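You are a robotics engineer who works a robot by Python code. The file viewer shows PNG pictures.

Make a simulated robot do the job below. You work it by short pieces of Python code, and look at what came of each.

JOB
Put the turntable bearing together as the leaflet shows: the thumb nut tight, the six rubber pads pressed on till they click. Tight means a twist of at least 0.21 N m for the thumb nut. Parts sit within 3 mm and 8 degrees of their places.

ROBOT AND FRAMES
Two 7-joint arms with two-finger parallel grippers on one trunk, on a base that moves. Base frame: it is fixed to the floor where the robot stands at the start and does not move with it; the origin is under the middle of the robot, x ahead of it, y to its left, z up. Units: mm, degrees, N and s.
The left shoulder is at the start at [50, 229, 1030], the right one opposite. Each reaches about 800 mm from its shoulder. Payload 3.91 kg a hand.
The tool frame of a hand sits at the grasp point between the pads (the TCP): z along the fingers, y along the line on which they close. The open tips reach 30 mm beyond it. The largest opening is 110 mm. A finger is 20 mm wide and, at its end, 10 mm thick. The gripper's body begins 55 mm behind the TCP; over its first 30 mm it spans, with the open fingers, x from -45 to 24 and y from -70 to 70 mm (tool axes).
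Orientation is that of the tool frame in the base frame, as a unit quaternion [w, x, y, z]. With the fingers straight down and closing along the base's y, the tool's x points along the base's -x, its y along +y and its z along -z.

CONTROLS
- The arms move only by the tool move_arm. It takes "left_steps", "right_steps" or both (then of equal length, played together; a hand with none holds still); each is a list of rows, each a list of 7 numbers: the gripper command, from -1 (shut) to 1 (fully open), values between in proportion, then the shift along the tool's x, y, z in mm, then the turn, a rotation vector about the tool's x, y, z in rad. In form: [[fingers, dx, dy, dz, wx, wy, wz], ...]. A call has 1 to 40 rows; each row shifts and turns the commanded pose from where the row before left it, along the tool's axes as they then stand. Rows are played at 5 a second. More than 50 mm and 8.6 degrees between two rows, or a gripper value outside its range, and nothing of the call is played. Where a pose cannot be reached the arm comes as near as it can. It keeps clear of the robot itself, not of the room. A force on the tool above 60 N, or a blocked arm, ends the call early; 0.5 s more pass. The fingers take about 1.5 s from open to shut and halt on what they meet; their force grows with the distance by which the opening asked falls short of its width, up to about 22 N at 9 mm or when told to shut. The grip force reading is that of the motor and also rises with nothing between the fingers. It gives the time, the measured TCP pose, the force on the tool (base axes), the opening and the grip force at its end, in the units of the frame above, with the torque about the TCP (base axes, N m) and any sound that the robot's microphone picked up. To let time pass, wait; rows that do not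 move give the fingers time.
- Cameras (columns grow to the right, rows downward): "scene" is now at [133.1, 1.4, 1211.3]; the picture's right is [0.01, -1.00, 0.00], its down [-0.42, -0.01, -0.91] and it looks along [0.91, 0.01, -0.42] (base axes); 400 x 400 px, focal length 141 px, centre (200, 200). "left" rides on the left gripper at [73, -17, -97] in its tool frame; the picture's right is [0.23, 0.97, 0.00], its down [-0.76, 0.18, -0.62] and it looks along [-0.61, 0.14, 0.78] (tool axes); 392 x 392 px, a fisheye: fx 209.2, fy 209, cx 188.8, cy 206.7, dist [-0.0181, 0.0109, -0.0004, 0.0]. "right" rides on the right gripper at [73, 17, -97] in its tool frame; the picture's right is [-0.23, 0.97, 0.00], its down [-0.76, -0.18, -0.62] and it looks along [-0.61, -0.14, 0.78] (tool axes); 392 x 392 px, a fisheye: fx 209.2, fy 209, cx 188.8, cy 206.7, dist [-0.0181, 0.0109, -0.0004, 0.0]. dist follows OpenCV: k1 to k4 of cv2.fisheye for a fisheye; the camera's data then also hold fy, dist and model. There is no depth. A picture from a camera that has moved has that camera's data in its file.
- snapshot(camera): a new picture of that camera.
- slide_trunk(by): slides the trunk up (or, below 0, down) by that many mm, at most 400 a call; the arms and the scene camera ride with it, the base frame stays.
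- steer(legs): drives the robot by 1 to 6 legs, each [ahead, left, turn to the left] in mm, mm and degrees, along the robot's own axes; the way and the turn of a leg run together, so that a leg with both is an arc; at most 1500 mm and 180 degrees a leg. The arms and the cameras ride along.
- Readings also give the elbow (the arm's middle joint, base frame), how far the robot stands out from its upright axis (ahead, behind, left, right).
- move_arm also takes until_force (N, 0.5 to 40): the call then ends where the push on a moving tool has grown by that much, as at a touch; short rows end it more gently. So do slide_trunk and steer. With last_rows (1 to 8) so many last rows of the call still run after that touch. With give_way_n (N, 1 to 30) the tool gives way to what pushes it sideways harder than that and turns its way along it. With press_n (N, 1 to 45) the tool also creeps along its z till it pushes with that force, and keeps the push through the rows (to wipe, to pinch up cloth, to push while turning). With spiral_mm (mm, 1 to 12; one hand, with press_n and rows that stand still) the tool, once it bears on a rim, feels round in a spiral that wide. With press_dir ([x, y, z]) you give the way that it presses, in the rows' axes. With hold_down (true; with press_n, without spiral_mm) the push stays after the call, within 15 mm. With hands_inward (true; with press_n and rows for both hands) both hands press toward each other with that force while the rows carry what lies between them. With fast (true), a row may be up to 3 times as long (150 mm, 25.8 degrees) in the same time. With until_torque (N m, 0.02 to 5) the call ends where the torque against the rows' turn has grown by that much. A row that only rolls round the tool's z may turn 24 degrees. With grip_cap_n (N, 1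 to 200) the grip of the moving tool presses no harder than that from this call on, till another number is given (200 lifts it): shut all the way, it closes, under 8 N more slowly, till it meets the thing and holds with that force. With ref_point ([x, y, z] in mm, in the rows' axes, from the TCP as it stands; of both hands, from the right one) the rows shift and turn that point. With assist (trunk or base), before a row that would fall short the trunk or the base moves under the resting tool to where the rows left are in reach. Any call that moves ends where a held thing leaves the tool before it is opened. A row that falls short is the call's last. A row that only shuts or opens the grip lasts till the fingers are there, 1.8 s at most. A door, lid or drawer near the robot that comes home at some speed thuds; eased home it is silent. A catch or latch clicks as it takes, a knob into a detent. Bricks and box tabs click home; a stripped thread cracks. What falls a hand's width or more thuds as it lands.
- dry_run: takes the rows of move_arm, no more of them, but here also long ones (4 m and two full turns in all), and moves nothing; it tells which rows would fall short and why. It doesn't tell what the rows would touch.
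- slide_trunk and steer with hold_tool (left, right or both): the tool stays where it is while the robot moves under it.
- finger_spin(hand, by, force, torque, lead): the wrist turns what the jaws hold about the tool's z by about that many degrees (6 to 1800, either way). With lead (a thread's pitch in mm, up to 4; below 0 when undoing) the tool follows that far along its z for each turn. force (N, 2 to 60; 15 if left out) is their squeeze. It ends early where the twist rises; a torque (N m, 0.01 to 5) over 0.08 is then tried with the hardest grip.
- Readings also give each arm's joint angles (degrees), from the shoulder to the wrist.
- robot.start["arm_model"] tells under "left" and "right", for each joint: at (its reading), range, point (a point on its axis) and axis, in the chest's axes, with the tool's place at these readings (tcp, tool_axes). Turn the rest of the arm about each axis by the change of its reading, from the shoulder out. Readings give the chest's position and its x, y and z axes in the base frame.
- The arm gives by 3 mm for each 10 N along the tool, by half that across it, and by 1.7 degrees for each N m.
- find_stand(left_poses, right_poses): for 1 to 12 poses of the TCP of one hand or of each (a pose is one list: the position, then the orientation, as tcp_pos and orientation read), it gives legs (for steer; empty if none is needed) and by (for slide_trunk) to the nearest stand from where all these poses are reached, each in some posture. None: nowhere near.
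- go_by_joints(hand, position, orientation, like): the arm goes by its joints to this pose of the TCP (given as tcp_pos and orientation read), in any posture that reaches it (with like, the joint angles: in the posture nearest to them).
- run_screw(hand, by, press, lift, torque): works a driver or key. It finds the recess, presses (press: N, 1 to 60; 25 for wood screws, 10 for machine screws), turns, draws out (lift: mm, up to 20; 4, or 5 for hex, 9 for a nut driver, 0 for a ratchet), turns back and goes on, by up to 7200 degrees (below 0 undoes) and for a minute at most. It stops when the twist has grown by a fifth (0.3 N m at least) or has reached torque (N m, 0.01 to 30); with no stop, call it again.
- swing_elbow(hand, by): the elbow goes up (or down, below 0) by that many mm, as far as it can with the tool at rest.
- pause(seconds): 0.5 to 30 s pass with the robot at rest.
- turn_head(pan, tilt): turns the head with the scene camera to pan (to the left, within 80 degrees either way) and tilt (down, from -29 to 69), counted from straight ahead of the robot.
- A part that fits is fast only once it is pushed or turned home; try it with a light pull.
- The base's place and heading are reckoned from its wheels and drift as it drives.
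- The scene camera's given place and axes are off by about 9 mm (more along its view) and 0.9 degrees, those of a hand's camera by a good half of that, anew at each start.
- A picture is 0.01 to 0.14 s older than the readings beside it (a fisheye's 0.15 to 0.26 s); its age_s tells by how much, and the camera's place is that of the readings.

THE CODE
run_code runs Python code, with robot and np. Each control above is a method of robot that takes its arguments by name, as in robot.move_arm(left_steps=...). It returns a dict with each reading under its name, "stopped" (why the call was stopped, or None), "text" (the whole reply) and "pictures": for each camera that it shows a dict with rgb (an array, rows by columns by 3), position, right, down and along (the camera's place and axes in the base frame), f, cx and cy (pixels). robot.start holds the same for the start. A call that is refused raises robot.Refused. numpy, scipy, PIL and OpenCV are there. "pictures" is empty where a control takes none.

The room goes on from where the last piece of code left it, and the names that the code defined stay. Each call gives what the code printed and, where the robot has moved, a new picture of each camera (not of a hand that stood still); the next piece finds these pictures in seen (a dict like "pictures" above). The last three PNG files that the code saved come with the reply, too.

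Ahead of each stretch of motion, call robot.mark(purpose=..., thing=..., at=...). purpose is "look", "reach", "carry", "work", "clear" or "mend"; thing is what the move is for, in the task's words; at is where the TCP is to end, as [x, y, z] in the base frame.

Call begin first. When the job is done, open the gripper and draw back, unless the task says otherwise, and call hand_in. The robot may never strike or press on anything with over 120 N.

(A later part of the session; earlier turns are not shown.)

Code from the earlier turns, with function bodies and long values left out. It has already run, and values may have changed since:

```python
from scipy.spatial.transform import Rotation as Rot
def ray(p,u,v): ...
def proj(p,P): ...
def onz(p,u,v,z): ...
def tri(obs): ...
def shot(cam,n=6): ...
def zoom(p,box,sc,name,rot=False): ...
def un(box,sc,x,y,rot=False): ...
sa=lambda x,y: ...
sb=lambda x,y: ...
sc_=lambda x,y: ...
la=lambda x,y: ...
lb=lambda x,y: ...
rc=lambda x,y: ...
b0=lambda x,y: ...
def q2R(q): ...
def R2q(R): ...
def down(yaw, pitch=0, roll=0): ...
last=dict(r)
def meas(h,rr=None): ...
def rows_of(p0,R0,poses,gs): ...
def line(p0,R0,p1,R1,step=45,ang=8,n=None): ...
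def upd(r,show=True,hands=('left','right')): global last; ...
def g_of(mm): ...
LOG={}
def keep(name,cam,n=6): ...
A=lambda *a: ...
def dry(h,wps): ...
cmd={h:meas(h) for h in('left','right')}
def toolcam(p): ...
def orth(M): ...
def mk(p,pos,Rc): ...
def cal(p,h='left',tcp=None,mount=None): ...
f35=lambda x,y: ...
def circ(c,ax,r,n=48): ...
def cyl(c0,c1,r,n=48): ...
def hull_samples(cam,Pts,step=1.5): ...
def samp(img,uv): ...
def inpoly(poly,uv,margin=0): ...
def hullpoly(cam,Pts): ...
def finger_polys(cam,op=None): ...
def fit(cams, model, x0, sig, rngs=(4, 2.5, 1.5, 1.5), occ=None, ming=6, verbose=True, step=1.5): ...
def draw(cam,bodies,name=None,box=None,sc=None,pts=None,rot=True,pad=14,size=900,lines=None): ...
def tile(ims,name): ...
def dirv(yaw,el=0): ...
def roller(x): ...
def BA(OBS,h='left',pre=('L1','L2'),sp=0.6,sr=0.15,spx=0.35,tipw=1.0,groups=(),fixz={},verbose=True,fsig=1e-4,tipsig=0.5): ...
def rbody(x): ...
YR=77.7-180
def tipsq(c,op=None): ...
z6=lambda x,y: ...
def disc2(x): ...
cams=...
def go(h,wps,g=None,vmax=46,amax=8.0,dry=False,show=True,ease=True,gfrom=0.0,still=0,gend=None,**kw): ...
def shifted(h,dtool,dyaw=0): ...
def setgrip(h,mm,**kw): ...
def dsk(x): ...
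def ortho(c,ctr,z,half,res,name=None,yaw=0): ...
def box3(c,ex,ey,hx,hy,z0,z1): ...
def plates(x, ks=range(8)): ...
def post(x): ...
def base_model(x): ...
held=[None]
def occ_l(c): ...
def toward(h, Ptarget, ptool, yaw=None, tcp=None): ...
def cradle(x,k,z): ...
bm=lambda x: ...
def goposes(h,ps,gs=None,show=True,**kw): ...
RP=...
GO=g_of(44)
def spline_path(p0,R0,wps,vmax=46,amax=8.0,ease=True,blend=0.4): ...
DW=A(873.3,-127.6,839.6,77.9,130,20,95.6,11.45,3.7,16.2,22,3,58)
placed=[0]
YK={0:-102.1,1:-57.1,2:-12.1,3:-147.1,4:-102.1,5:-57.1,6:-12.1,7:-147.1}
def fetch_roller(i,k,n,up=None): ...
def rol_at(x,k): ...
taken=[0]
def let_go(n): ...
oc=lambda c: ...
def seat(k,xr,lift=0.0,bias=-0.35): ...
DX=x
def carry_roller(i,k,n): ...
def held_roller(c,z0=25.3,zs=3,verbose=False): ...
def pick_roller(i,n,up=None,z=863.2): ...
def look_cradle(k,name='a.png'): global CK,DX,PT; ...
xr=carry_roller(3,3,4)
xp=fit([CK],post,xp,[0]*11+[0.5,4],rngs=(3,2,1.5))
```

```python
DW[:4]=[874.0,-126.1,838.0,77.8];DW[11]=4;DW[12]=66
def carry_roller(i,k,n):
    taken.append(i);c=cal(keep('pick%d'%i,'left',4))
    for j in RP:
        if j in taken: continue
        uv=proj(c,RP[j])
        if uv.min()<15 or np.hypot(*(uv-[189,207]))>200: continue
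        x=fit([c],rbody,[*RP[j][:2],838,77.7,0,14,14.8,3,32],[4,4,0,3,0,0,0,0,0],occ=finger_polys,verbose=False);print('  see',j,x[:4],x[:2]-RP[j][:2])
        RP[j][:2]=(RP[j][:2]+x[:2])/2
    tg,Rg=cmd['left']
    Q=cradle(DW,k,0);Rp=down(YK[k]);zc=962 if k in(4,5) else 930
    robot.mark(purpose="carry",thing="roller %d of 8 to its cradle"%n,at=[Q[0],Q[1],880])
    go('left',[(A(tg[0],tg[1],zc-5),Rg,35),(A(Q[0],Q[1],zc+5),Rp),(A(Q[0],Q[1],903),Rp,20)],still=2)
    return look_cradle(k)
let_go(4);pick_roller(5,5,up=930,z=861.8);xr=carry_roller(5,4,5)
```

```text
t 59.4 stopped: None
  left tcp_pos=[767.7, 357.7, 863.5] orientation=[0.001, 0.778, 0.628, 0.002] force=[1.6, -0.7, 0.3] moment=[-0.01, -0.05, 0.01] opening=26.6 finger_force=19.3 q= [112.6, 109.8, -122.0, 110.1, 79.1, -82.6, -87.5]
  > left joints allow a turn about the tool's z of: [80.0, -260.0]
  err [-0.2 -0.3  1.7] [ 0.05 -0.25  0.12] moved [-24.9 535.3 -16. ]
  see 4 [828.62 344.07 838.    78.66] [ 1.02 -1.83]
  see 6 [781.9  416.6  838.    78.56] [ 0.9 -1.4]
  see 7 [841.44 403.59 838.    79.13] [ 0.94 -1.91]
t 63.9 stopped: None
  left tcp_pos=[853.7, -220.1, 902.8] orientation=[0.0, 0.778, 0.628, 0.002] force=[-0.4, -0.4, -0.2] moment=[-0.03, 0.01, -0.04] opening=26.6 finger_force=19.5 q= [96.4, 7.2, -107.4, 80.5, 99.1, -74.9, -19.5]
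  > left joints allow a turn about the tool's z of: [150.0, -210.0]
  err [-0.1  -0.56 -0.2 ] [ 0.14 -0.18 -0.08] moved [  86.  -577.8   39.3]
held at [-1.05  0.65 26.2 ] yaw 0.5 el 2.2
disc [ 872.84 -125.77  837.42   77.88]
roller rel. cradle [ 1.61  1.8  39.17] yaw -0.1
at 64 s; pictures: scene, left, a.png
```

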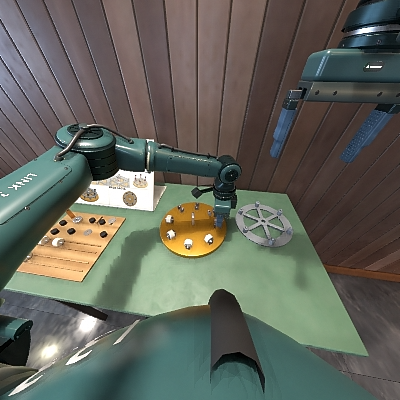

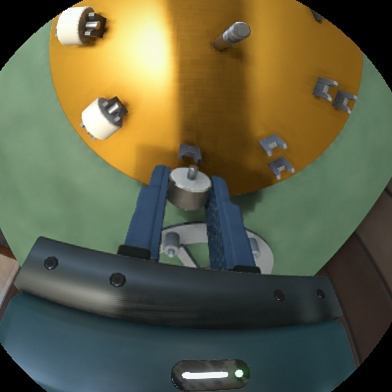

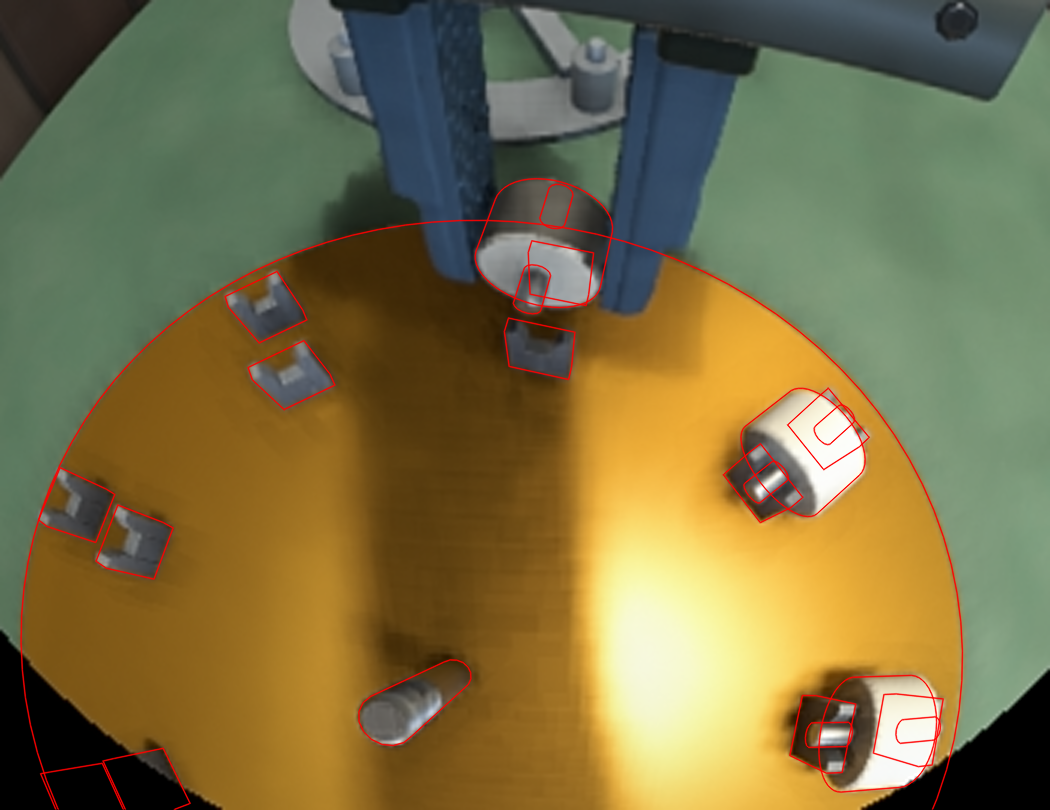

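```python
seat(4,xr,bias=-0.5)
let_go(5);pick_roller(4,6,up=962,z=861.5);xr=carry_roller(4,5,6)
```

```text
t 65.8 stopped: None
  left tcp_pos=[853.4, -217.6, 879.7] orientation=[0.0, 0.778, 0.628, 0.002] force=[0.3, -0.1, 0.1] moment=[0.0, -0.04, 0.02] opening=26.6 finger_force=19.6 q= [94.6, 6.9, -109.4, 80.2, 97.9, -72.4, -19.2]
  > left joints allow a turn about the tool's z of: [150.0, -210.0]
  err [ 1.13  0.48 -0.33] [ 0.14 -0.18 -0.08] moved [ -0.3   2.5 -23.1]
disc [ 874.2  -125.12  836.     77.93] seated rel. [ 0.15 -0.29 17.5 ]
t 71.6 stopped: None
  left tcp_pos=[826.3, 344.3, 864.3] orientation=[0.0, 0.779, 0.627, 0.002] force=[-1.1, 0.5, -0.1] moment=[-0.03, -0.01, 0.02] opening=26.7 finger_force=19.3 q= [103.0, 95.7, -117.3, 100.9, 85.8, -76.0, -84.7]
  > left joints allow a turn about the tool's z of: [80.0, -250.0]
  err [-1.31  0.01  2.8 ] [ 0.14 -0.18 -0.04] moved [-26.9 561.9 -15.3]
  see 6 [779.61 416.65 838.    75.32] [-1.84 -0.65]
  see 7 [839.63 404.13 838.    78.9 ] [-1.34 -0.41]
t 76.1 stopped: None
  left tcp_pos=[924.7, -205.6, 904.4] orientation=[0.002, 0.477, 0.879, 0.004] force=[-0.3, -0.4, 0.5] moment=[0.0, 0.02, 0.01] opening=26.7 finger_force=19.5 q= [96.0, 5.3, -110.1, 64.2, 103.9, -75.4, 10.8]
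  > left joints allow a turn about the tool's z of: [180.0, -170.0]
  err [-1.09  0.86  1.4 ] [ 0.29 -0.42  0.13] moved [  98.4 -549.9   40.1]
held at [-0.45  0.74 26.79] yaw 0.8 el 2.3
disc [ 873.75 -124.68  838.66   77.82]
roller rel. cradle [ 0.46 -0.06 38.96] yaw 0.2
at 76 s; pictures: scene, left, b.png, a.png
```

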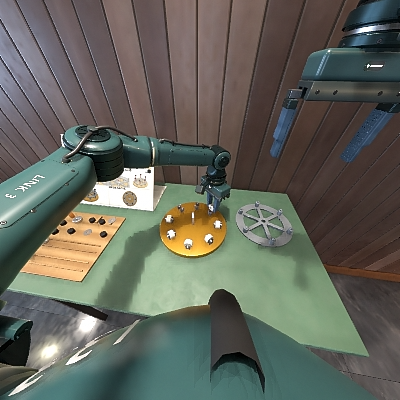

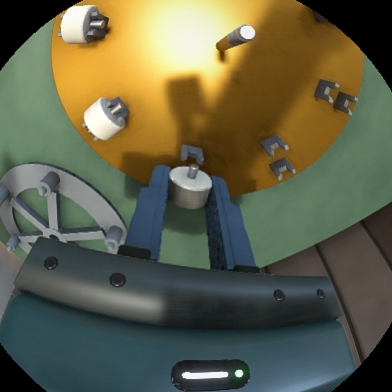

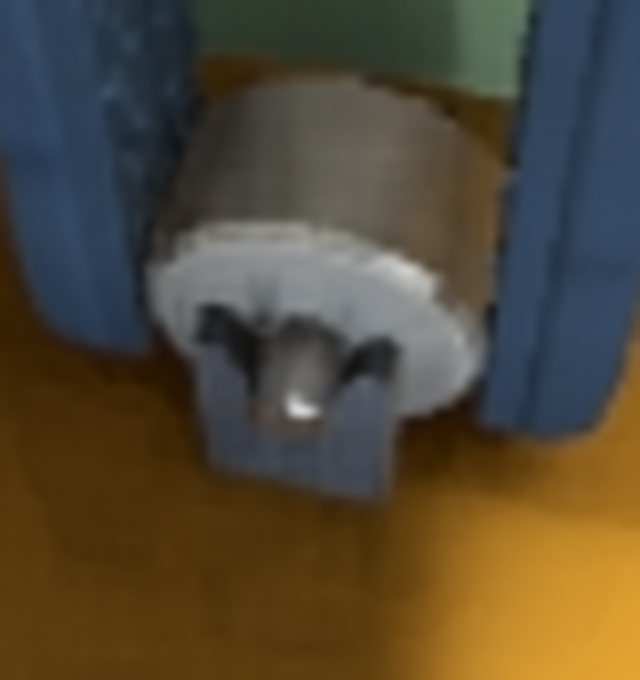

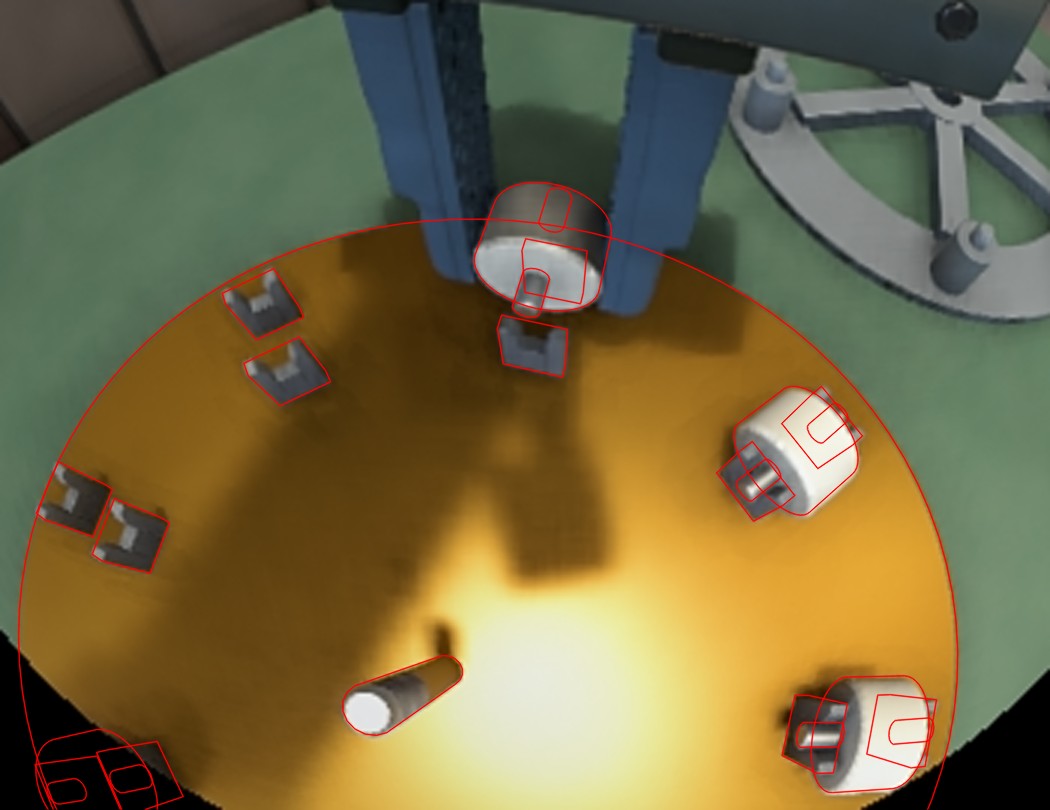

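```python
seat(5,xr,bias=-0.5)
cmd['left']=(cmd['left'][0]+[-0.5,0.3,1.5],cmd['left'][1])
let_go(6);pick_roller(6,7,up=962,z=862.2);xr=carry_roller(6,6,7)
```

```text
t 77.8 stopped: None
  left tcp_pos=[925.4, -205.3, 881.4] orientation=[0.001, 0.478, 0.879, 0.003] force=[-0.1, -0.4, -0.5] moment=[-0.03, -0.02, 0.0] opening=26.7 finger_force=20.0 q= [93.5, 4.9, -110.6, 63.1, 102.4, -73.7, 10.5]
  > left joints allow a turn about the tool's z of: [180.0, -170.0]
  err [-0.46  1.16  1.16] [ 0.25 -0.26  0.03] moved [  0.7   0.3 -23. ]
disc [ 873.69 -124.68  837.08   77.81] seated rel. [ 0.59  0.68 17.54]
t 84.1 stopped: None
  left tcp_pos=[779.1, 416.3, 863.1] orientation=[-0.001, 0.779, 0.628, 0.003] force=[0.1, 0.2, 1.1] moment=[-0.01, 0.01, -0.03] opening=26.7 finger_force=20.2 q= [114.6, 108.6, -122.4, 97.9, 80.9, -82.1, -98.5]
  > left joints allow a turn about the tool's z of: [70.0, -270.0]
  err [-0.93  0.03  0.9 ] [ 0.3  -0.2   0.05] moved [-146.3  621.6  -18.2]
  see 7 [840.07 403.12 838.    78.09] [-0.23 -1.22]
t 88.2 stopped: None
  left tcp_pos=[967.8, -147.2, 900.6] orientation=[-0.002, 0.107, 0.994, 0.0] force=[-0.2, -0.5, 0.1] moment=[0.02, 0.0, -0.04] opening=26.7 finger_force=20.0 q= [96.6, 11.7, -113.3, 61.9, 106.7, -74.0, 46.0]
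  > left joints allow a turn about the tool's z of: [220.0, -130.0]
  err [ 0.36 -0.9  -2.4 ] [ 0.02  0.23 -0.19] moved [ 188.7 -563.5   37.5]
held at [-0.22  0.63 25.08] yaw 0.6 el 2.0
disc [ 873.97 -125.22  836.93   77.68]
roller rel. cradle [ 0.88 -0.84 38.59] yaw 0.0
at 88 s; pictures: scene, left, b.png, a.png
```

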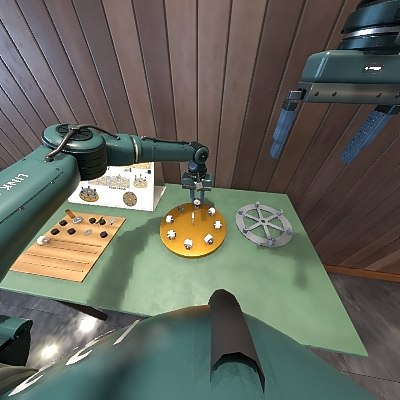

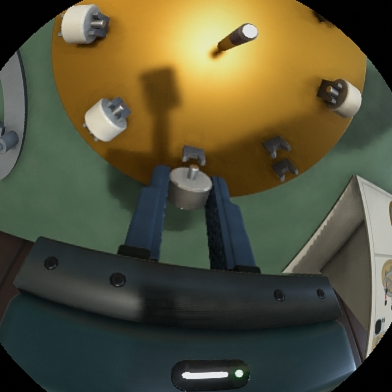

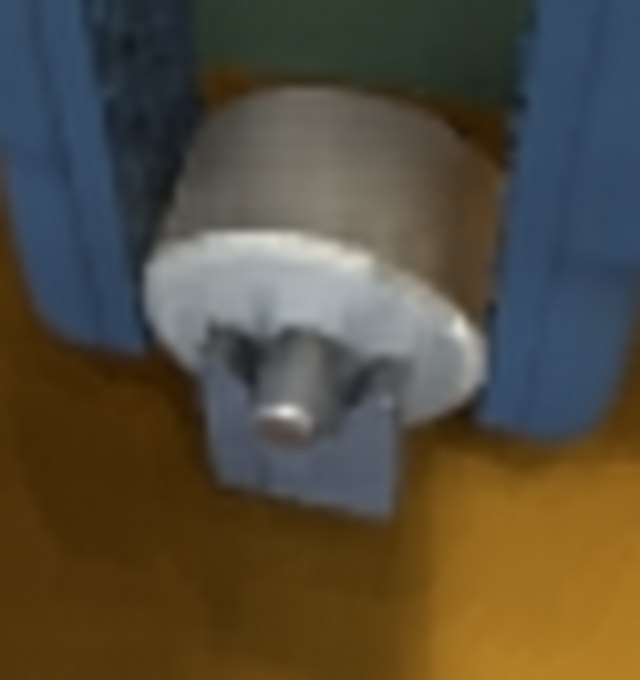

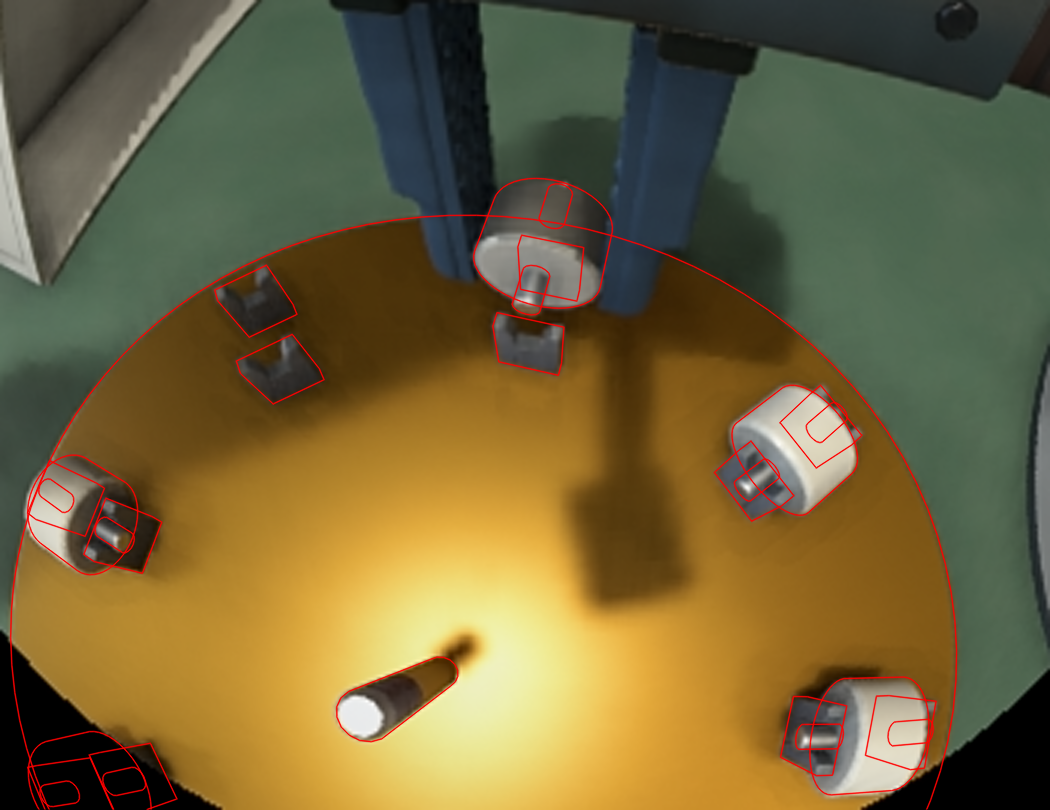

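```python
seat(6,xr,bias=-0.5)
let_go(7);pick_roller(7,8,up=935,z=862.2);xr=carry_roller(7,7,8)
```

```text
t 90.1 stopped: None
  left tcp_pos=[967.1, -145.6, 878.6] orientation=[-0.002, 0.107, 0.994, 0.0] force=[-0.1, -1.0, 0.0] moment=[0.0, 0.03, 0.01] opening=26.7 finger_force=20.0 q= [94.2, 11.6, -113.6, 61.5, 105.2, -72.2, 46.0]
  > left joints allow a turn about the tool's z of: [220.0, -130.0]
  err [-0.15 -0.2  -2.01] [ 0.02  0.23 -0.19] moved [ -0.7   1.6 -22. ]
disc [ 873.63 -125.25  837.16   77.72] seated rel. [ 0.18  0.62 16.36]
t 95.5 stopped: None
  left tcp_pos=[839.4, 402.8, 870.5] orientation=[0.002, 0.778, 0.628, 0.005] force=[-6.9, 2.9, 17.2] moment=[0.02, -0.23, 0.06] opening=26.9 finger_force=18.2 q= [112.1, 95.6, -124.3, 88.8, 88.0, -77.2, -96.4]
  > left joints allow a turn about the tool's z of: [70.0, -260.0]
  err [-0.28 -0.23  8.3 ] [ 0.18 -0.59  0.12] moved [-127.7  548.4   -8. ]
t 99.2 stopped: None
  left tcp_pos=[953.1, -74.4, 904.4] orientation=[-0.001, 0.959, 0.283, 0.004] force=[-0.4, 0.3, 5.0] moment=[0.06, 0.0, 0.01] opening=26.7 finger_force=18.2 q= [97.8, 26.3, -110.8, 78.0, 100.4, -74.6, -86.4]
  > left joints allow a turn about the tool's z of: [80.0, -270.0]
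  err [-1.26 -0.09  1.4 ] [ 0.24 -0.41 -0.02] moved [ 113.7 -477.2   33.9]
held at [-0.52  0.53 33.02] yaw 0.0 el 4.2
disc [ 871.32 -126.2   838.19   77.93]
roller rel. cradle [ 0.95 -1.52 33.18] yaw -0.0
at 99 s; pictures: scene, left, b.png, a.png
```

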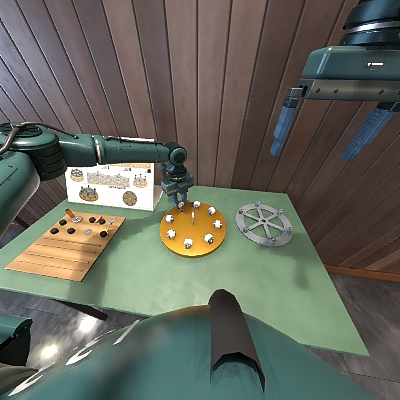

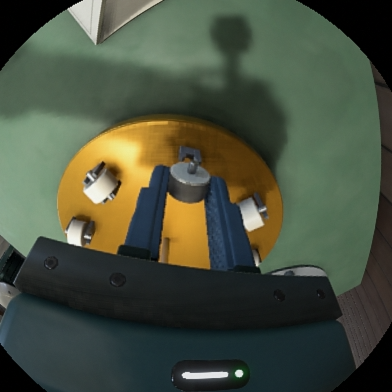

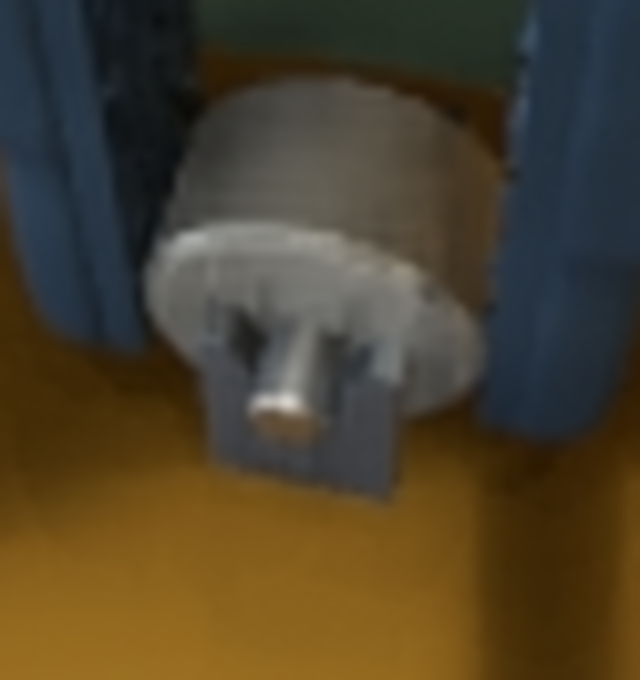

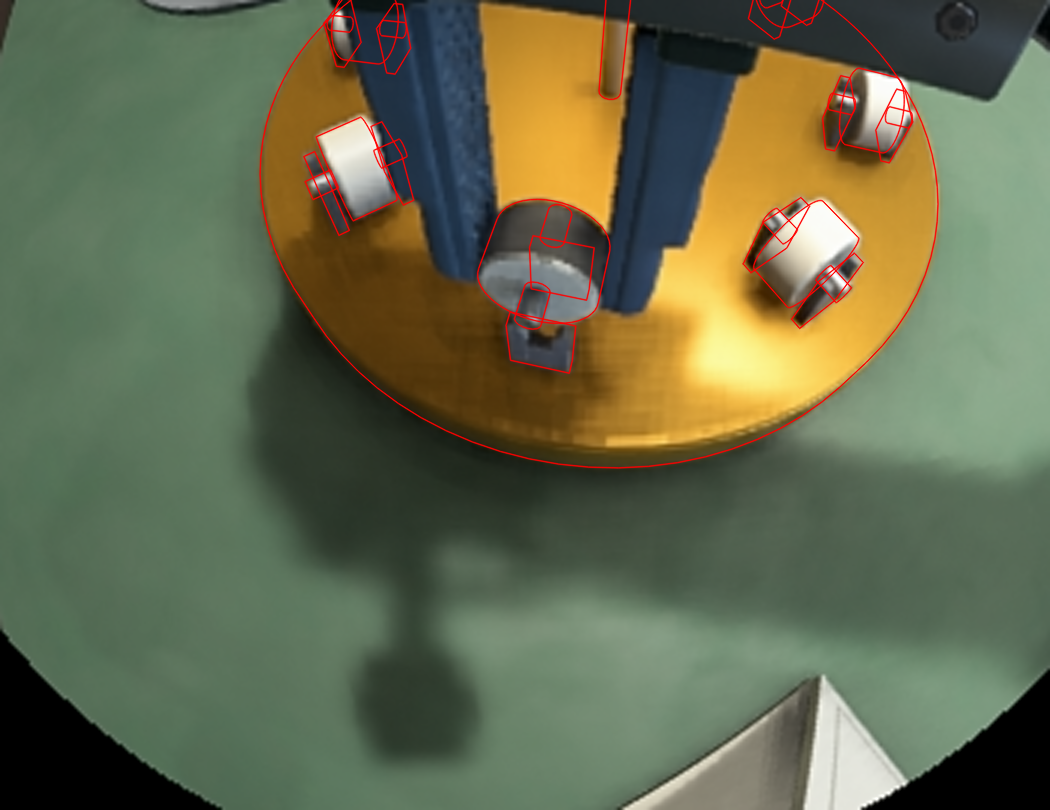

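```python
c=cal(LOG['pick7']);zoom(c,(120,60,392,270),5,'a.png',True)
draw(CK,roller(xr),'b.png',box=(150,135,230,215),sc=11,lines=tipsq(CK))
print(held_roller(c,z0=33)[1])
```

```text
[-0.35  0.61 32.96]
at 99 s; pictures: a.png, b.png
```

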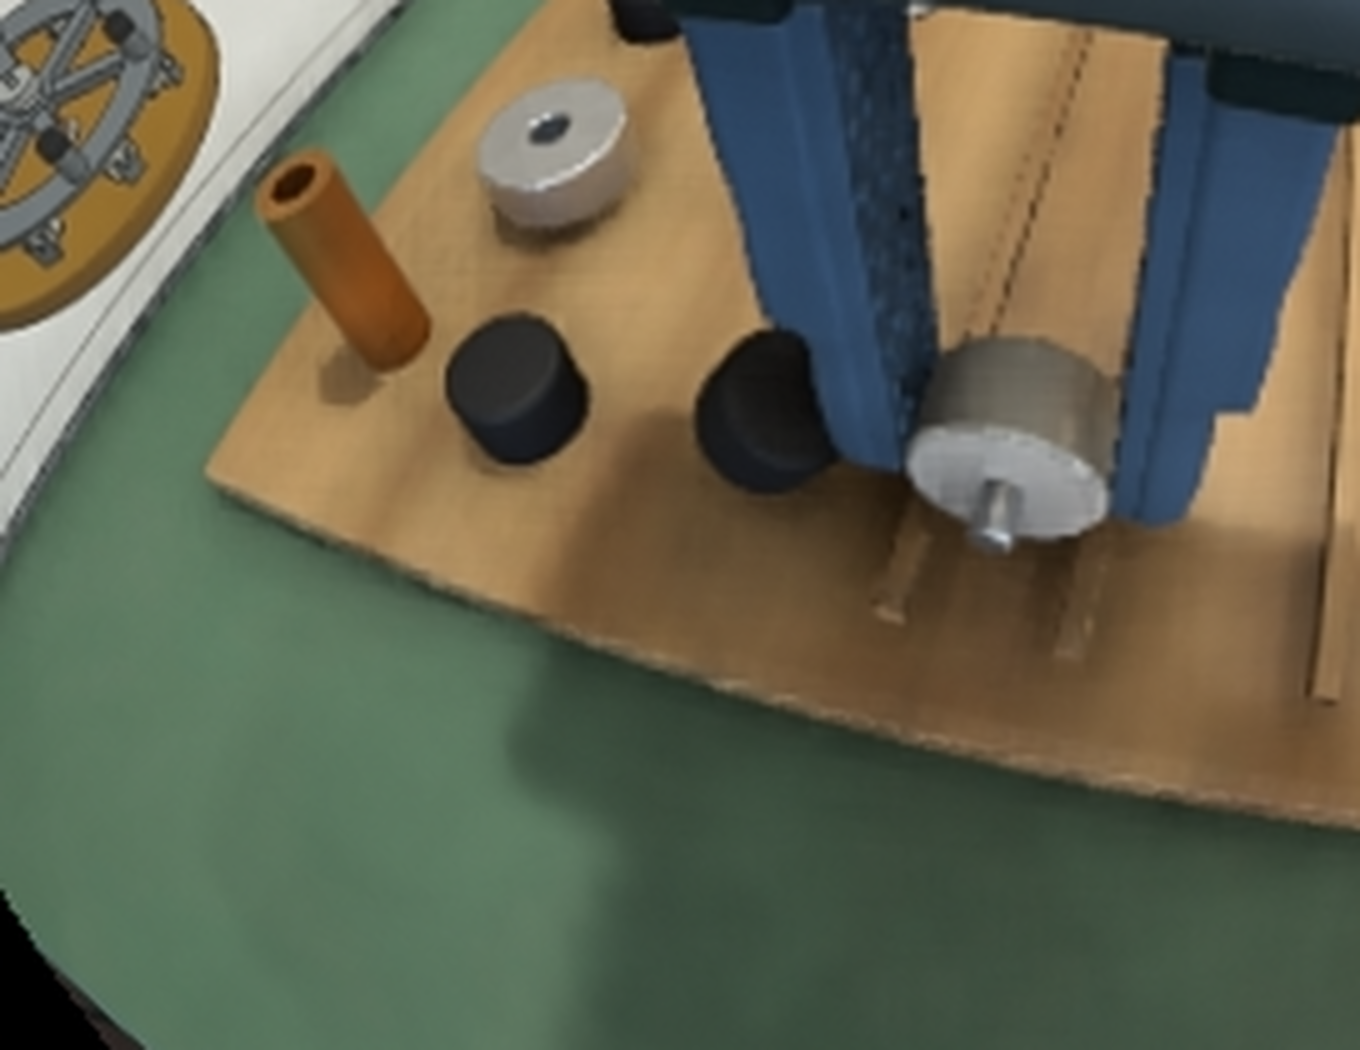

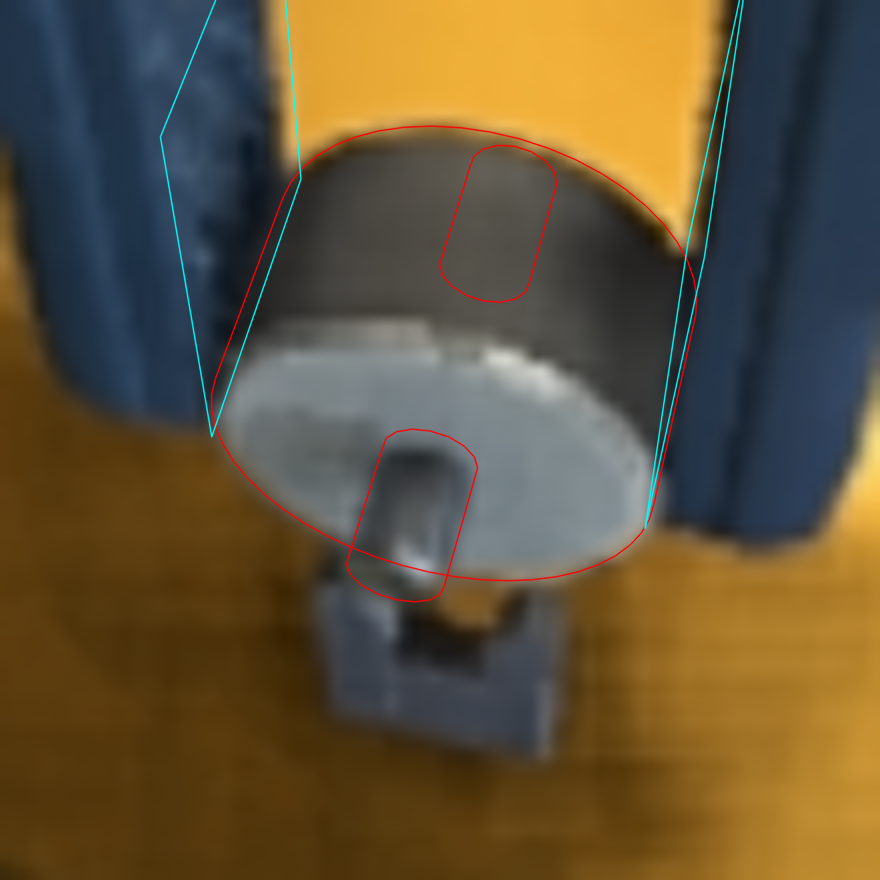

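```python
seat(7,xr,lift=3.0,bias=-0.6)
```

```text
t 100.4 stopped: stopped in row 4 (left hand): the force on the tool changed by as much as was asked; the commanded pose now lies on the row's line, as far along as the tool got
  left tcp_pos=[953.6, -75.8, 903.4] orientation=[0.0, 0.959, 0.283, 0.002] force=[0.0, -0.1, -0.1] moment=[0.01, 0.0, 0.03] opening=26.7 finger_force=18.0 q= [97.6, 26.5, -110.5, 78.3, 100.2, -74.8, -86.2]
  > left joints allow a turn about the tool's z of: [80.0, -270.0]
  > stopped in row 4 (left hand): the force on the tool changed by as much as was asked; the commanded pose now lies on the row's line, as far along as the tool got
  err [ 1.37 -1.92 17.38] [ 0.06 -0.22 -0.02] moved [ 0.5 -1.4 -1. ]
disc [ 872.68 -127.57  838.5    77.97] seated rel. [ 0.07 -1.17 31.88]
Traceback (most recent call last):
  File "code53", line 2, in <module>
    seat(7,xr,lift=3.0,bias=-0.6)
    ~~~~^^^^^^^^^^^^^^^^^^^^^^^^^
  File "code42", line 12, in seat
    if abs(rel[0])>2.2 or abs(rel[1])>1.6 or rel[2]>18.3: raise RuntimeError('seat')
                                                          ^^^^^^^^^^^^^^^^^^^^^^^^^^
RuntimeError: seat
at 100 s; pictures: scene, b.png
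```

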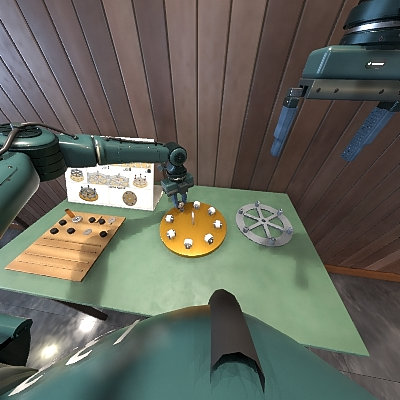

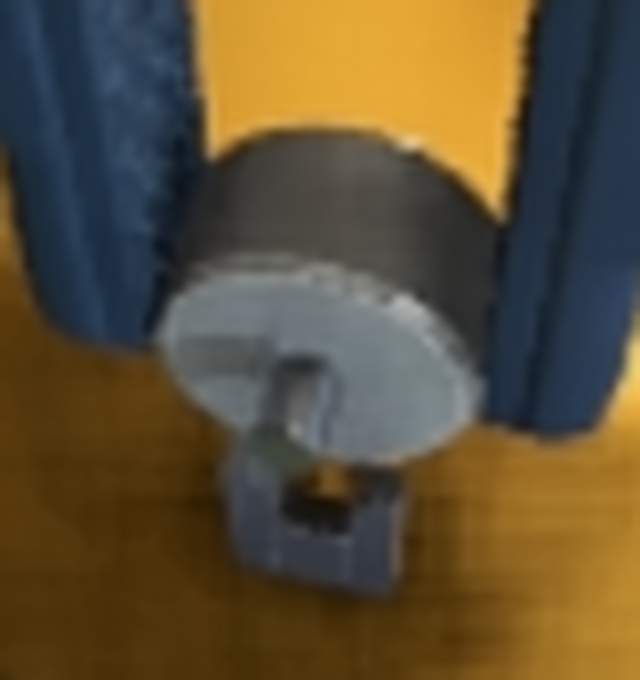

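```python
c=cal(keep('seat7','left',12));t,R=c['tcp']
def mod(x):
    b=roller(x);d=dirv(x[3],x[4]);return [b[0],b[1],(circ(x[:3]+d*x[6]/2,d,x[9]),[b[1][0]])]
for cc in (CK,c):
    t,R=cc['tcp']
    x_=fit([cc],mod,[*(t+R.apply([0,0.6,32.5])),32.9,8,14,15.4,3,32,13.5],[3,1,2,1,10,0,0,0,0,0],occ=finger_polys,step=1.0,rngs=(3,2,1.5,1.2))
    print(R.inv().apply(x_[:3]-t))
oc=lambda c:occ_l(c)+[hullpoly(c,rbody(rol_at(DW,j))[0][0]) for j in placed]
xd=fit([c],bm,DW,[5,5,5,2]+[0]*9,rngs=(4,3,2,1.5,1.5),occ=oc)
print(Rot.from_euler('z',-xd[3]-45*7,degrees=True).apply(x_[:3]-cradle(xd,7,0)))
draw(c,mod(x_)+plates(xd,[7]),'a.png',box=(150,135,230,215),sc=11)
```

```text
fit [952.09 -75.92 868.87  33.31   6.18  14.    15.4    3.    32.    13.5 ] sd [0.18 0.19 0.43 0.42 0.31 0.   0.   0.   0.   0.  ] n 148 med 0.29
[-1.96  0.71 35.51]
fit [952.63 -77.19 868.77  35.29   8.35  14.    15.4    3.    32.    13.5 ] sd [0.17 0.19 0.42 0.41 0.35 0.   0.   0.   0.   0.  ] n 147 med 0.27
[-1.7   0.6  34.63]
fit [ 872.68 -127.57  838.48   77.98  130.     20.     95.6    11.45    3.7    16.2    22.      4.     66.  ] sd [0.05 0.05 0.11 0.05 0.   0.   0.   0.   0.   0.   0.   0.   0.  ] n 402 med 0.22
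[-1.11 -1.24 30.28]
at 100 s; pictures: a.png
```

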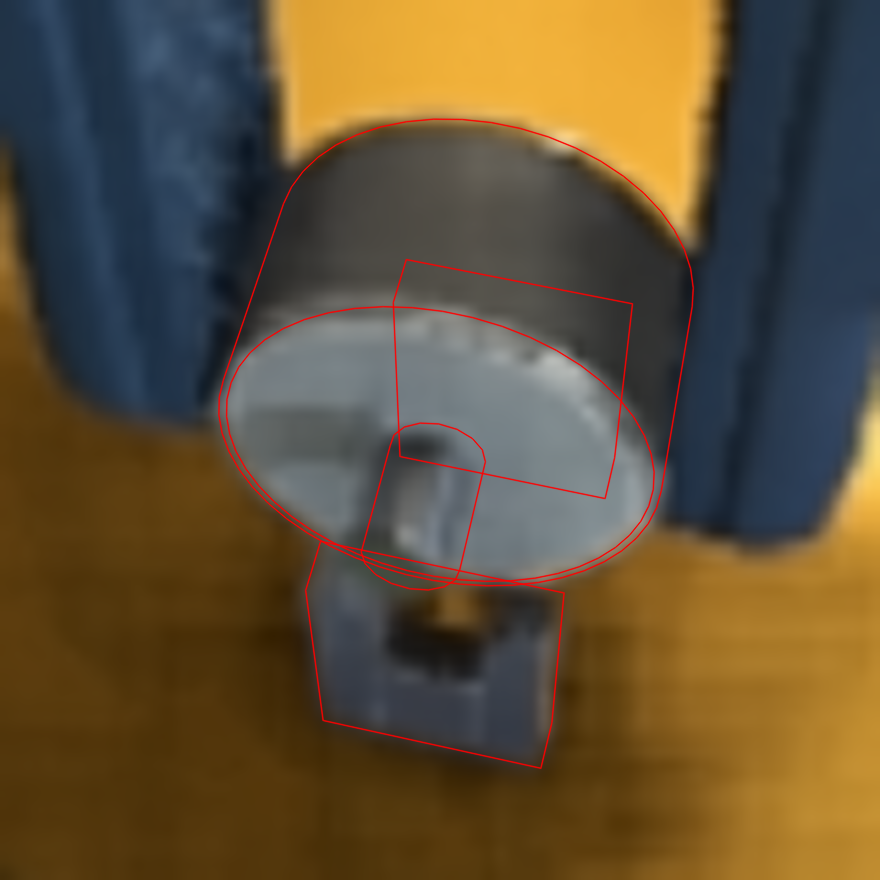

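```python
robot.mark(purpose="mend",thing="roller 8 of 8",at=[955,-73,906])
pc,Rc=cmd['left'];ctr=pc+Rc.apply([-0.8,0.6,33.3])
Rt=Rot.from_rotvec(np.radians(5.5)*dirv(33+90))
dd=-0.8*dirv(33)+1.2*dirv(123)+A(0,0,3.5)
w=(ctr+dd+Rt.apply(pc-ctr),Rt*Rc)
goposes('left',[(pc+[0,0,2.5],Rc)]+line(pc+[0,0,2.5],Rc,*w,n=2)+[w,w])
c=cal(keep('seat7b','left',12));t,R=c['tcp']
x_=fit([c],mod,[*(t+R.apply([-1,0.6,33.5])),32.9,3,14,15.4,3,32,13.5],[3,1,2,1,10,0,0,0,0,0],occ=finger_polys,step=1.0,rngs=(3,2,1.5,1.2))
print(R.inv().apply(x_[:3]-t))
xd=fit([c],bm,DW,[5,5,5,2]+[0]*9,rngs=(4,3,2,1.5,1.5),occ=oc)
print(Rot.from_euler('z',-xd[3]-45*7,degrees=True).apply(x_[:3]-cradle(xd,7,0)))
draw(c,mod(x_)+plates(xd,[7]),'a.png',box=(150,135,230,215),sc=11)
```

```text
t 101.6 stopped: None
  left tcp_pos=[952.4, -71.6, 907.4] orientation=[0.016, 0.958, 0.282, -0.044] force=[-0.3, 0.1, 0.1] moment=[0.01, -0.03, 0.0] opening=26.7 finger_force=18.3 q= [96.0, 27.5, -107.9, 74.9, 104.8, -76.7, -91.4]
  > left joints allow a turn about the tool's z of: [80.0, -270.0]
  err [-2.55  1.89  0.72] [-0.26 -0.08 -0.07] moved [-1.2  4.2  4. ]
fit [948.45 -75.45 872.69  36.25   1.96  14.    15.4    3.    32.    13.5 ] sd [0.2  0.2  0.38 0.39 0.36 0.   0.   0.   0.   0.  ] n 145 med 0.28
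[-2.14  0.89 35.07]
fit [ 870.11 -127.04  838.49   77.96  130.     20.     95.6    11.45    3.7    16.2    22.      4.     66.  ] sd [0.06 0.05 0.1  0.05 0.   0.   0.   0.   0.   0.   0.   0.   0.  ] n 420 med 0.23
[-1.8   0.68 34.2 ]
at 102 s; pictures: scene, left, a.png
```

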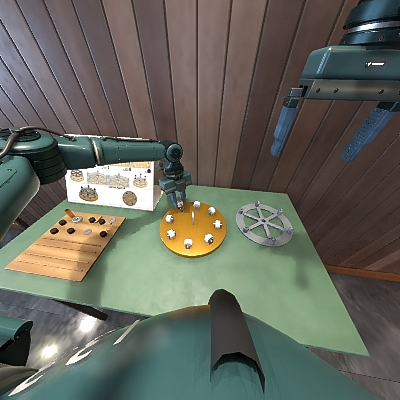

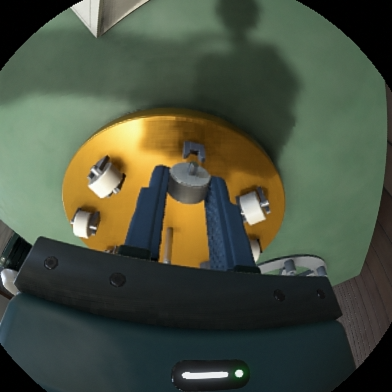

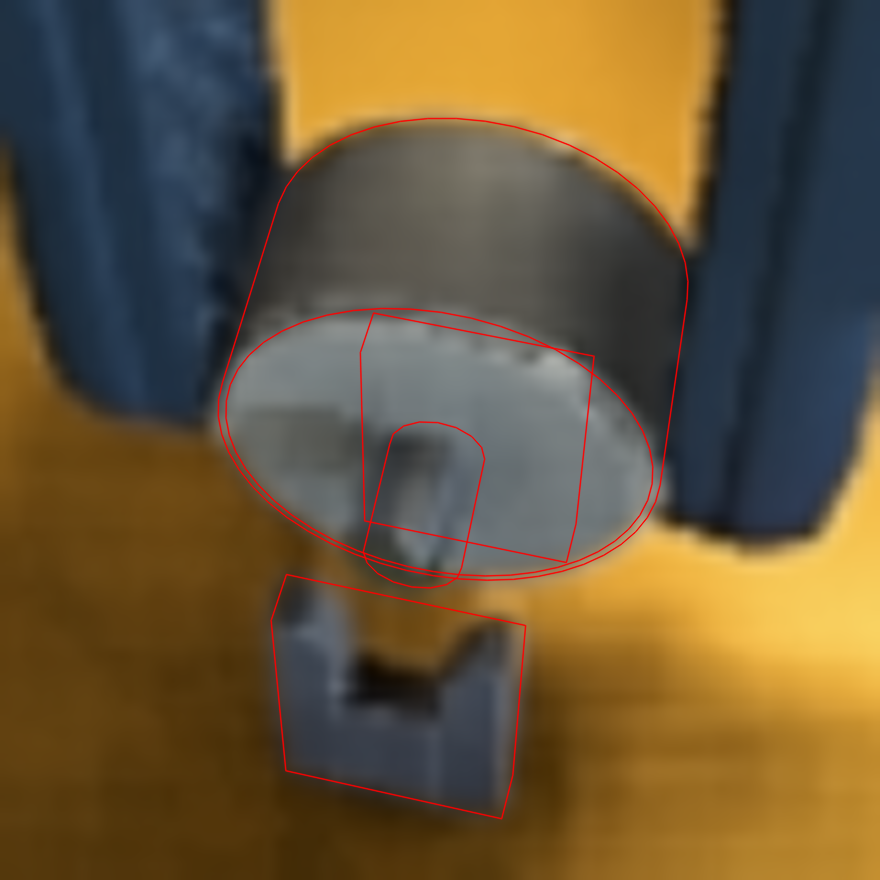

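```python
robot.mark(purpose="carry",thing="roller 8 of 8 to its cradle",at=[954,-73,888])
pc,Rc=cmd['left'];d=0.2*dirv(33)-0.5*dirv(123)
goposes('left',[(pc+d+[0,0,-z],Rc) for z in(2.5,5.5,9,12.5,15.5,17.7,19.2)],until_force=4)
c=cal(keep('seat7c','left',10));t,R=c['tcp']
xd=fit([c],bm,DW,[5,5,5,2]+[0]*9,rngs=(4,3,2,1.5,1.5),occ=oc)
print(Rot.from_euler('z',-xd[3]-45*7,degrees=True).apply(t+R.apply([-0.9,0.7,33])-cradle(xd,7,0)))
zoom(c,(150,135,230,220),9,'b.png',True)
```

```text
t 103.5 stopped: None
  left tcp_pos=[954.4, -72.4, 887.5] orientation=[0.017, 0.958, 0.282, -0.044] force=[0.5, -3.5, 0.0] moment=[-0.06, -0.03, -0.03] opening=26.7 finger_force=18.7 q= [93.9, 27.1, -108.2, 74.2, 103.5, -75.0, -91.6]
  > left joints allow a turn about the tool's z of: [80.0, -270.0]
  err [-0.99  1.4   0.02] [-0.37 -0.11 -0.06] moved [  2.   -0.8 -19.9]
fit [ 872.04 -127.45  837.15   78.02  130.     20.     95.6    11.45    3.7    16.2    22.      4.     66.  ] sd [0.05 0.05 0.1  0.05 0.   0.   0.   0.   0.   0.   0.   0.   0.  ] n 410 med 0.21
[-0.54  0.33 17.59]
at 103 s; pictures: scene, left, b.png
```

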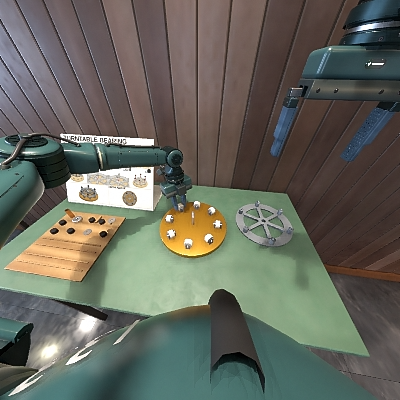

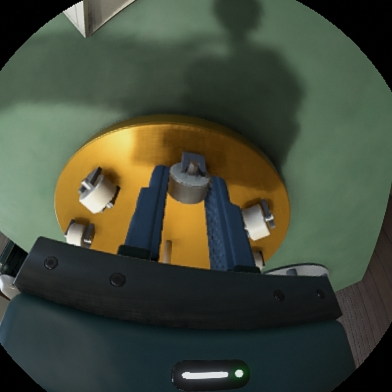

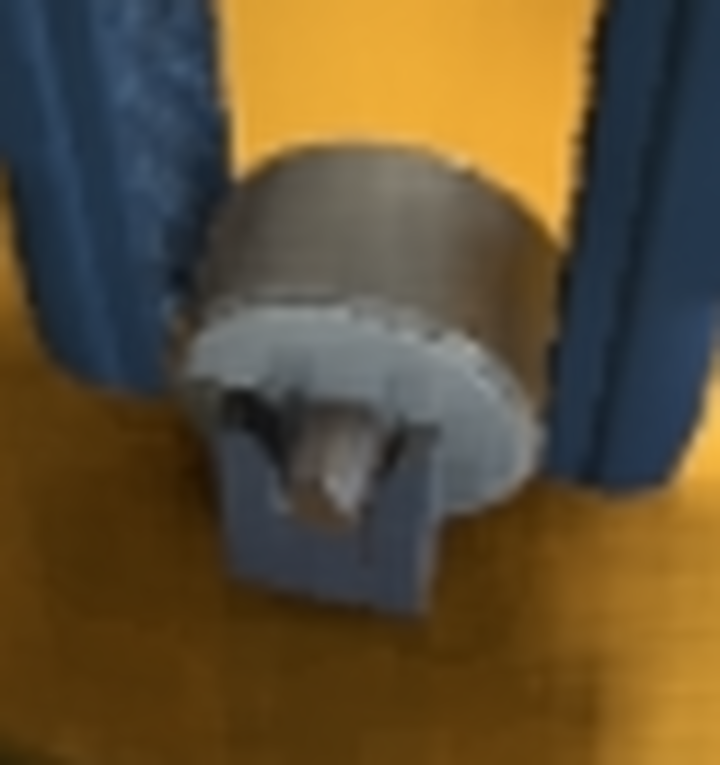

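```python
placed.append(7)
VB={k:cal(LOG[k]) for k in('L7','L8','pick2','pick1','pick3','pick5','pick4','pick6','pick7')};VB['L4']=cams['L4'];VB['L5']=cams['L5']
c=VB['L5']
ZB=823.5
IT={'pA':onz(c,*f35(392,298),ZB+14),'pB':onz(c,*f35(220,360),ZB+14),'pC':onz(c,*f35(157,466),ZB+14),'pD':onz(c,*f35(229,659),ZB+14)}
c=VB['L4'];IT['pE']=onz(c,*f35(203,624),ZB+14);IT['pF']=onz(c,*f35(234,717),ZB+14)
def vcyl(x): return [(cyl([x[0],x[1],x[2]],[x[0],x[1],x[2]+x[4]],x[3]),[])]
def multi(name,x0,sig,model=vcyl,views=None):
    out=[]
    for k,c in VB.items():
        if k=='L5' or (views and k not in views): continue
        Pts=model(np.array(x0))[0][0];uv=proj(c,Pts)
        if uv.min()<6 or uv.max()>385 or np.hypot(*(uv-[189,207]).T).max()>212: continue
        if any(inpoly(pl_,uv[::4]).any() for pl_ in finger_polys(c)): continue
        x=fit([c],model,x0,sig,verbose=False,rngs=(5,3,2,1.5));out.append(x);print('   ',k,x)
    x=np.median(out,0);print(name,x);return x
for n in list(IT): IT[n]=multi(n,[*IT[n][:2],ZB,11,16],[4,4,0,1,2])
IT['wf']=multi('wflat',[874,277.5,ZB,14,2],[4,4,0,1,0])
IT['wr']=multi('wrest',[919,202,ZB+8,14,2],[4,4,4,0,0])
IT['nut']=multi('nut',[928,339,ZB+6,15,12],[4,4,3,1,2])
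IT['sl']=multi('sleeve',[955,378,ZB,7,45],[4,4,0,1,4])
```

```text
L7 [856.11 209.14 823.5   10.97  12.57]
    L8 [856.42 207.9  823.5   11.01  12.8 ]
    L4 [855.36 208.99 823.5   11.03  11.59]
pA [856.11 208.99 823.5   11.01  12.57]
    L7 [918.21 240.8  823.5   11.01  12.72]
    L8 [918.68 239.59 823.5   10.94  13.17]
    pick2 [916.91 241.03 823.5   11.05  12.84]
    pick1 [917.96 237.95 823.5   11.08  13.07]
    pick3 [918.03 239.56 823.5   10.96  13.08]
    L4 [917.67 240.48 823.5   11.01  11.43]
pB [918.   240.03 823.5   11.01  12.95]
    pick2 [928.08 284.65 823.5   11.    12.92]
    pick1 [928.89 281.87 823.5   11.04  13.03]
    pick3 [929.08 283.26 823.5   11.07  13.04]
    pick5 [930.93 280.58 823.5   11.04  13.26]
    pick4 [929.42 280.39 823.5   11.24  13.46]
    L4 [928.38 283.86 823.5   10.78  12.94]
pC [928.99 282.56 823.5   11.04  13.04]
    pick1 [878.12 335.61 823.5   11.05  12.88]
    pick3 [878.42 336.93 823.5   11.05  12.49]
    pick5 [879.85 334.86 823.5   11.04  13.06]
    pick4 [878.23 334.94 823.5   11.09  12.86]
    pick6 [878.85 333.82 823.5   11.11  12.88]
    L4 [878.6  337.51 823.5   11.23  10.95]
pD [878.51 335.28 823.5   11.07  12.87]
    pick5 [924.88 392.57 823.5   10.99  12.93]
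    pick4 [923.39 393.03 823.5   11.1   13.11]
    pick6 [923.99 391.83 823.5   11.15  13.02]
    pick7 [923.67 391.17 823.5   11.1   12.74]
    L4 [923.24 394.58 823.5   10.85  12.77]
pE [923.67 392.57 823.5   11.1   12.93]
    pick5 [882.49 396.65 823.5   11.07  12.87]
    pick4 [880.96 396.99 823.5   11.23  12.52]
    pick6 [881.44 395.97 823.5   11.14  12.92]
    L4 [881.1  398.63 823.5   10.74  13.05]
pF [881.27 396.82 823.5   11.11  12.9 ]
    L7 [875.04 277.55 823.5   13.42   2.  ]
    L8 [875.63 276.7  823.5   13.39   2.  ]
    pick2 [873.48 278.25 823.5   13.77   2.  ]
    pick1 [874.48 274.83 823.5   13.35   2.  ]
    pick3 [874.37 276.53 823.5   13.59   2.  ]
    pick5 [876.37 273.54 823.5   13.11   2.  ]
    L4 [874.07 277.89 823.5   13.83   2.  ]
wflat [874.48 276.7  823.5   13.42   2.  ]
    L7 [925.65 199.36 828.31  14.     2.  ]
    L8 [926.87 197.95 828.23  14.     2.  ]
    pick2 [922.93 200.31 829.24  14.     2.  ]
    pick1 [925.49 195.04 828.68  14.     2.  ]
    pick3 [923.14 198.37 829.74  14.     2.  ]
    L4 [924.1  200.4  825.19  14.     2.  ]
wrest [924.79 198.87 828.5   14.     2.  ]
    pick3 [927.44 341.15 829.02  14.61  14.3 ]
    pick5 [927.96 341.74 828.47  14.57  17.23]
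    pick4 [928.05 341.53 828.86  14.71  14.83]
    pick6 [928.12 341.92 827.89  14.67  14.99]
    pick7 [928.55 342.52 828.04  14.53  15.99]
    L4 [935.4  342.39 831.22  15.96   0.  ]
nut [928.08 341.83 828.67  14.64  14.91]
    pick6 [959.71 377.26 823.5    8.02  41.93]
    pick7 [959.29 376.64 823.5    7.97  39.73]
    L4 [958.57 380.1  823.5    7.96  40.96]
sleeve [959.29 377.26 823.5    7.97  40.96]
at 103 s; pictures: none, as the robot has not moved
```

```python
let_go(8);held[0]=None
cmd['left']=(cmd['left'][0]+[-1,1.2,0],cmd['left'][1])
WR=A(922.5,200,0)
robot.mark(purpose="reach",thing="the first washer",at=[WR[0],WR[1],857])
pc,Rc=cmd['left']
go('left',[(A(pc[0],pc[1],935),Rc,35),(A(WR[0],WR[1],935),down(-37)),(A(WR[0],WR[1],882),down(-37),22)],g=g_of(38),gfrom=0.3,still=2)
c=cal(keep('w1','left',10));zoom(c,(110,70,290,230),7,'a.png',True)
```

```text
t 108.3 stopped: None
  left tcp_pos=[922.2, 201.2, 881.6] orientation=[-0.001, 0.315, 0.949, 0.0] force=[0.1, 0.2, 0.0] moment=[0.02, 0.02, -0.02] opening=37.5 finger_force=0.1 q= [104.7, 66.9, -121.4, 93.7, 94.7, -72.1, -0.7]
  > left joints allow a turn about the tool's z of: [170.0, -170.0]
  err [-0.3  1.2 -0.4] [0.04 0.11 0.28] moved [-32.3 272.3  -5.9]
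at 108 s; pictures: scene, left, a.png
```

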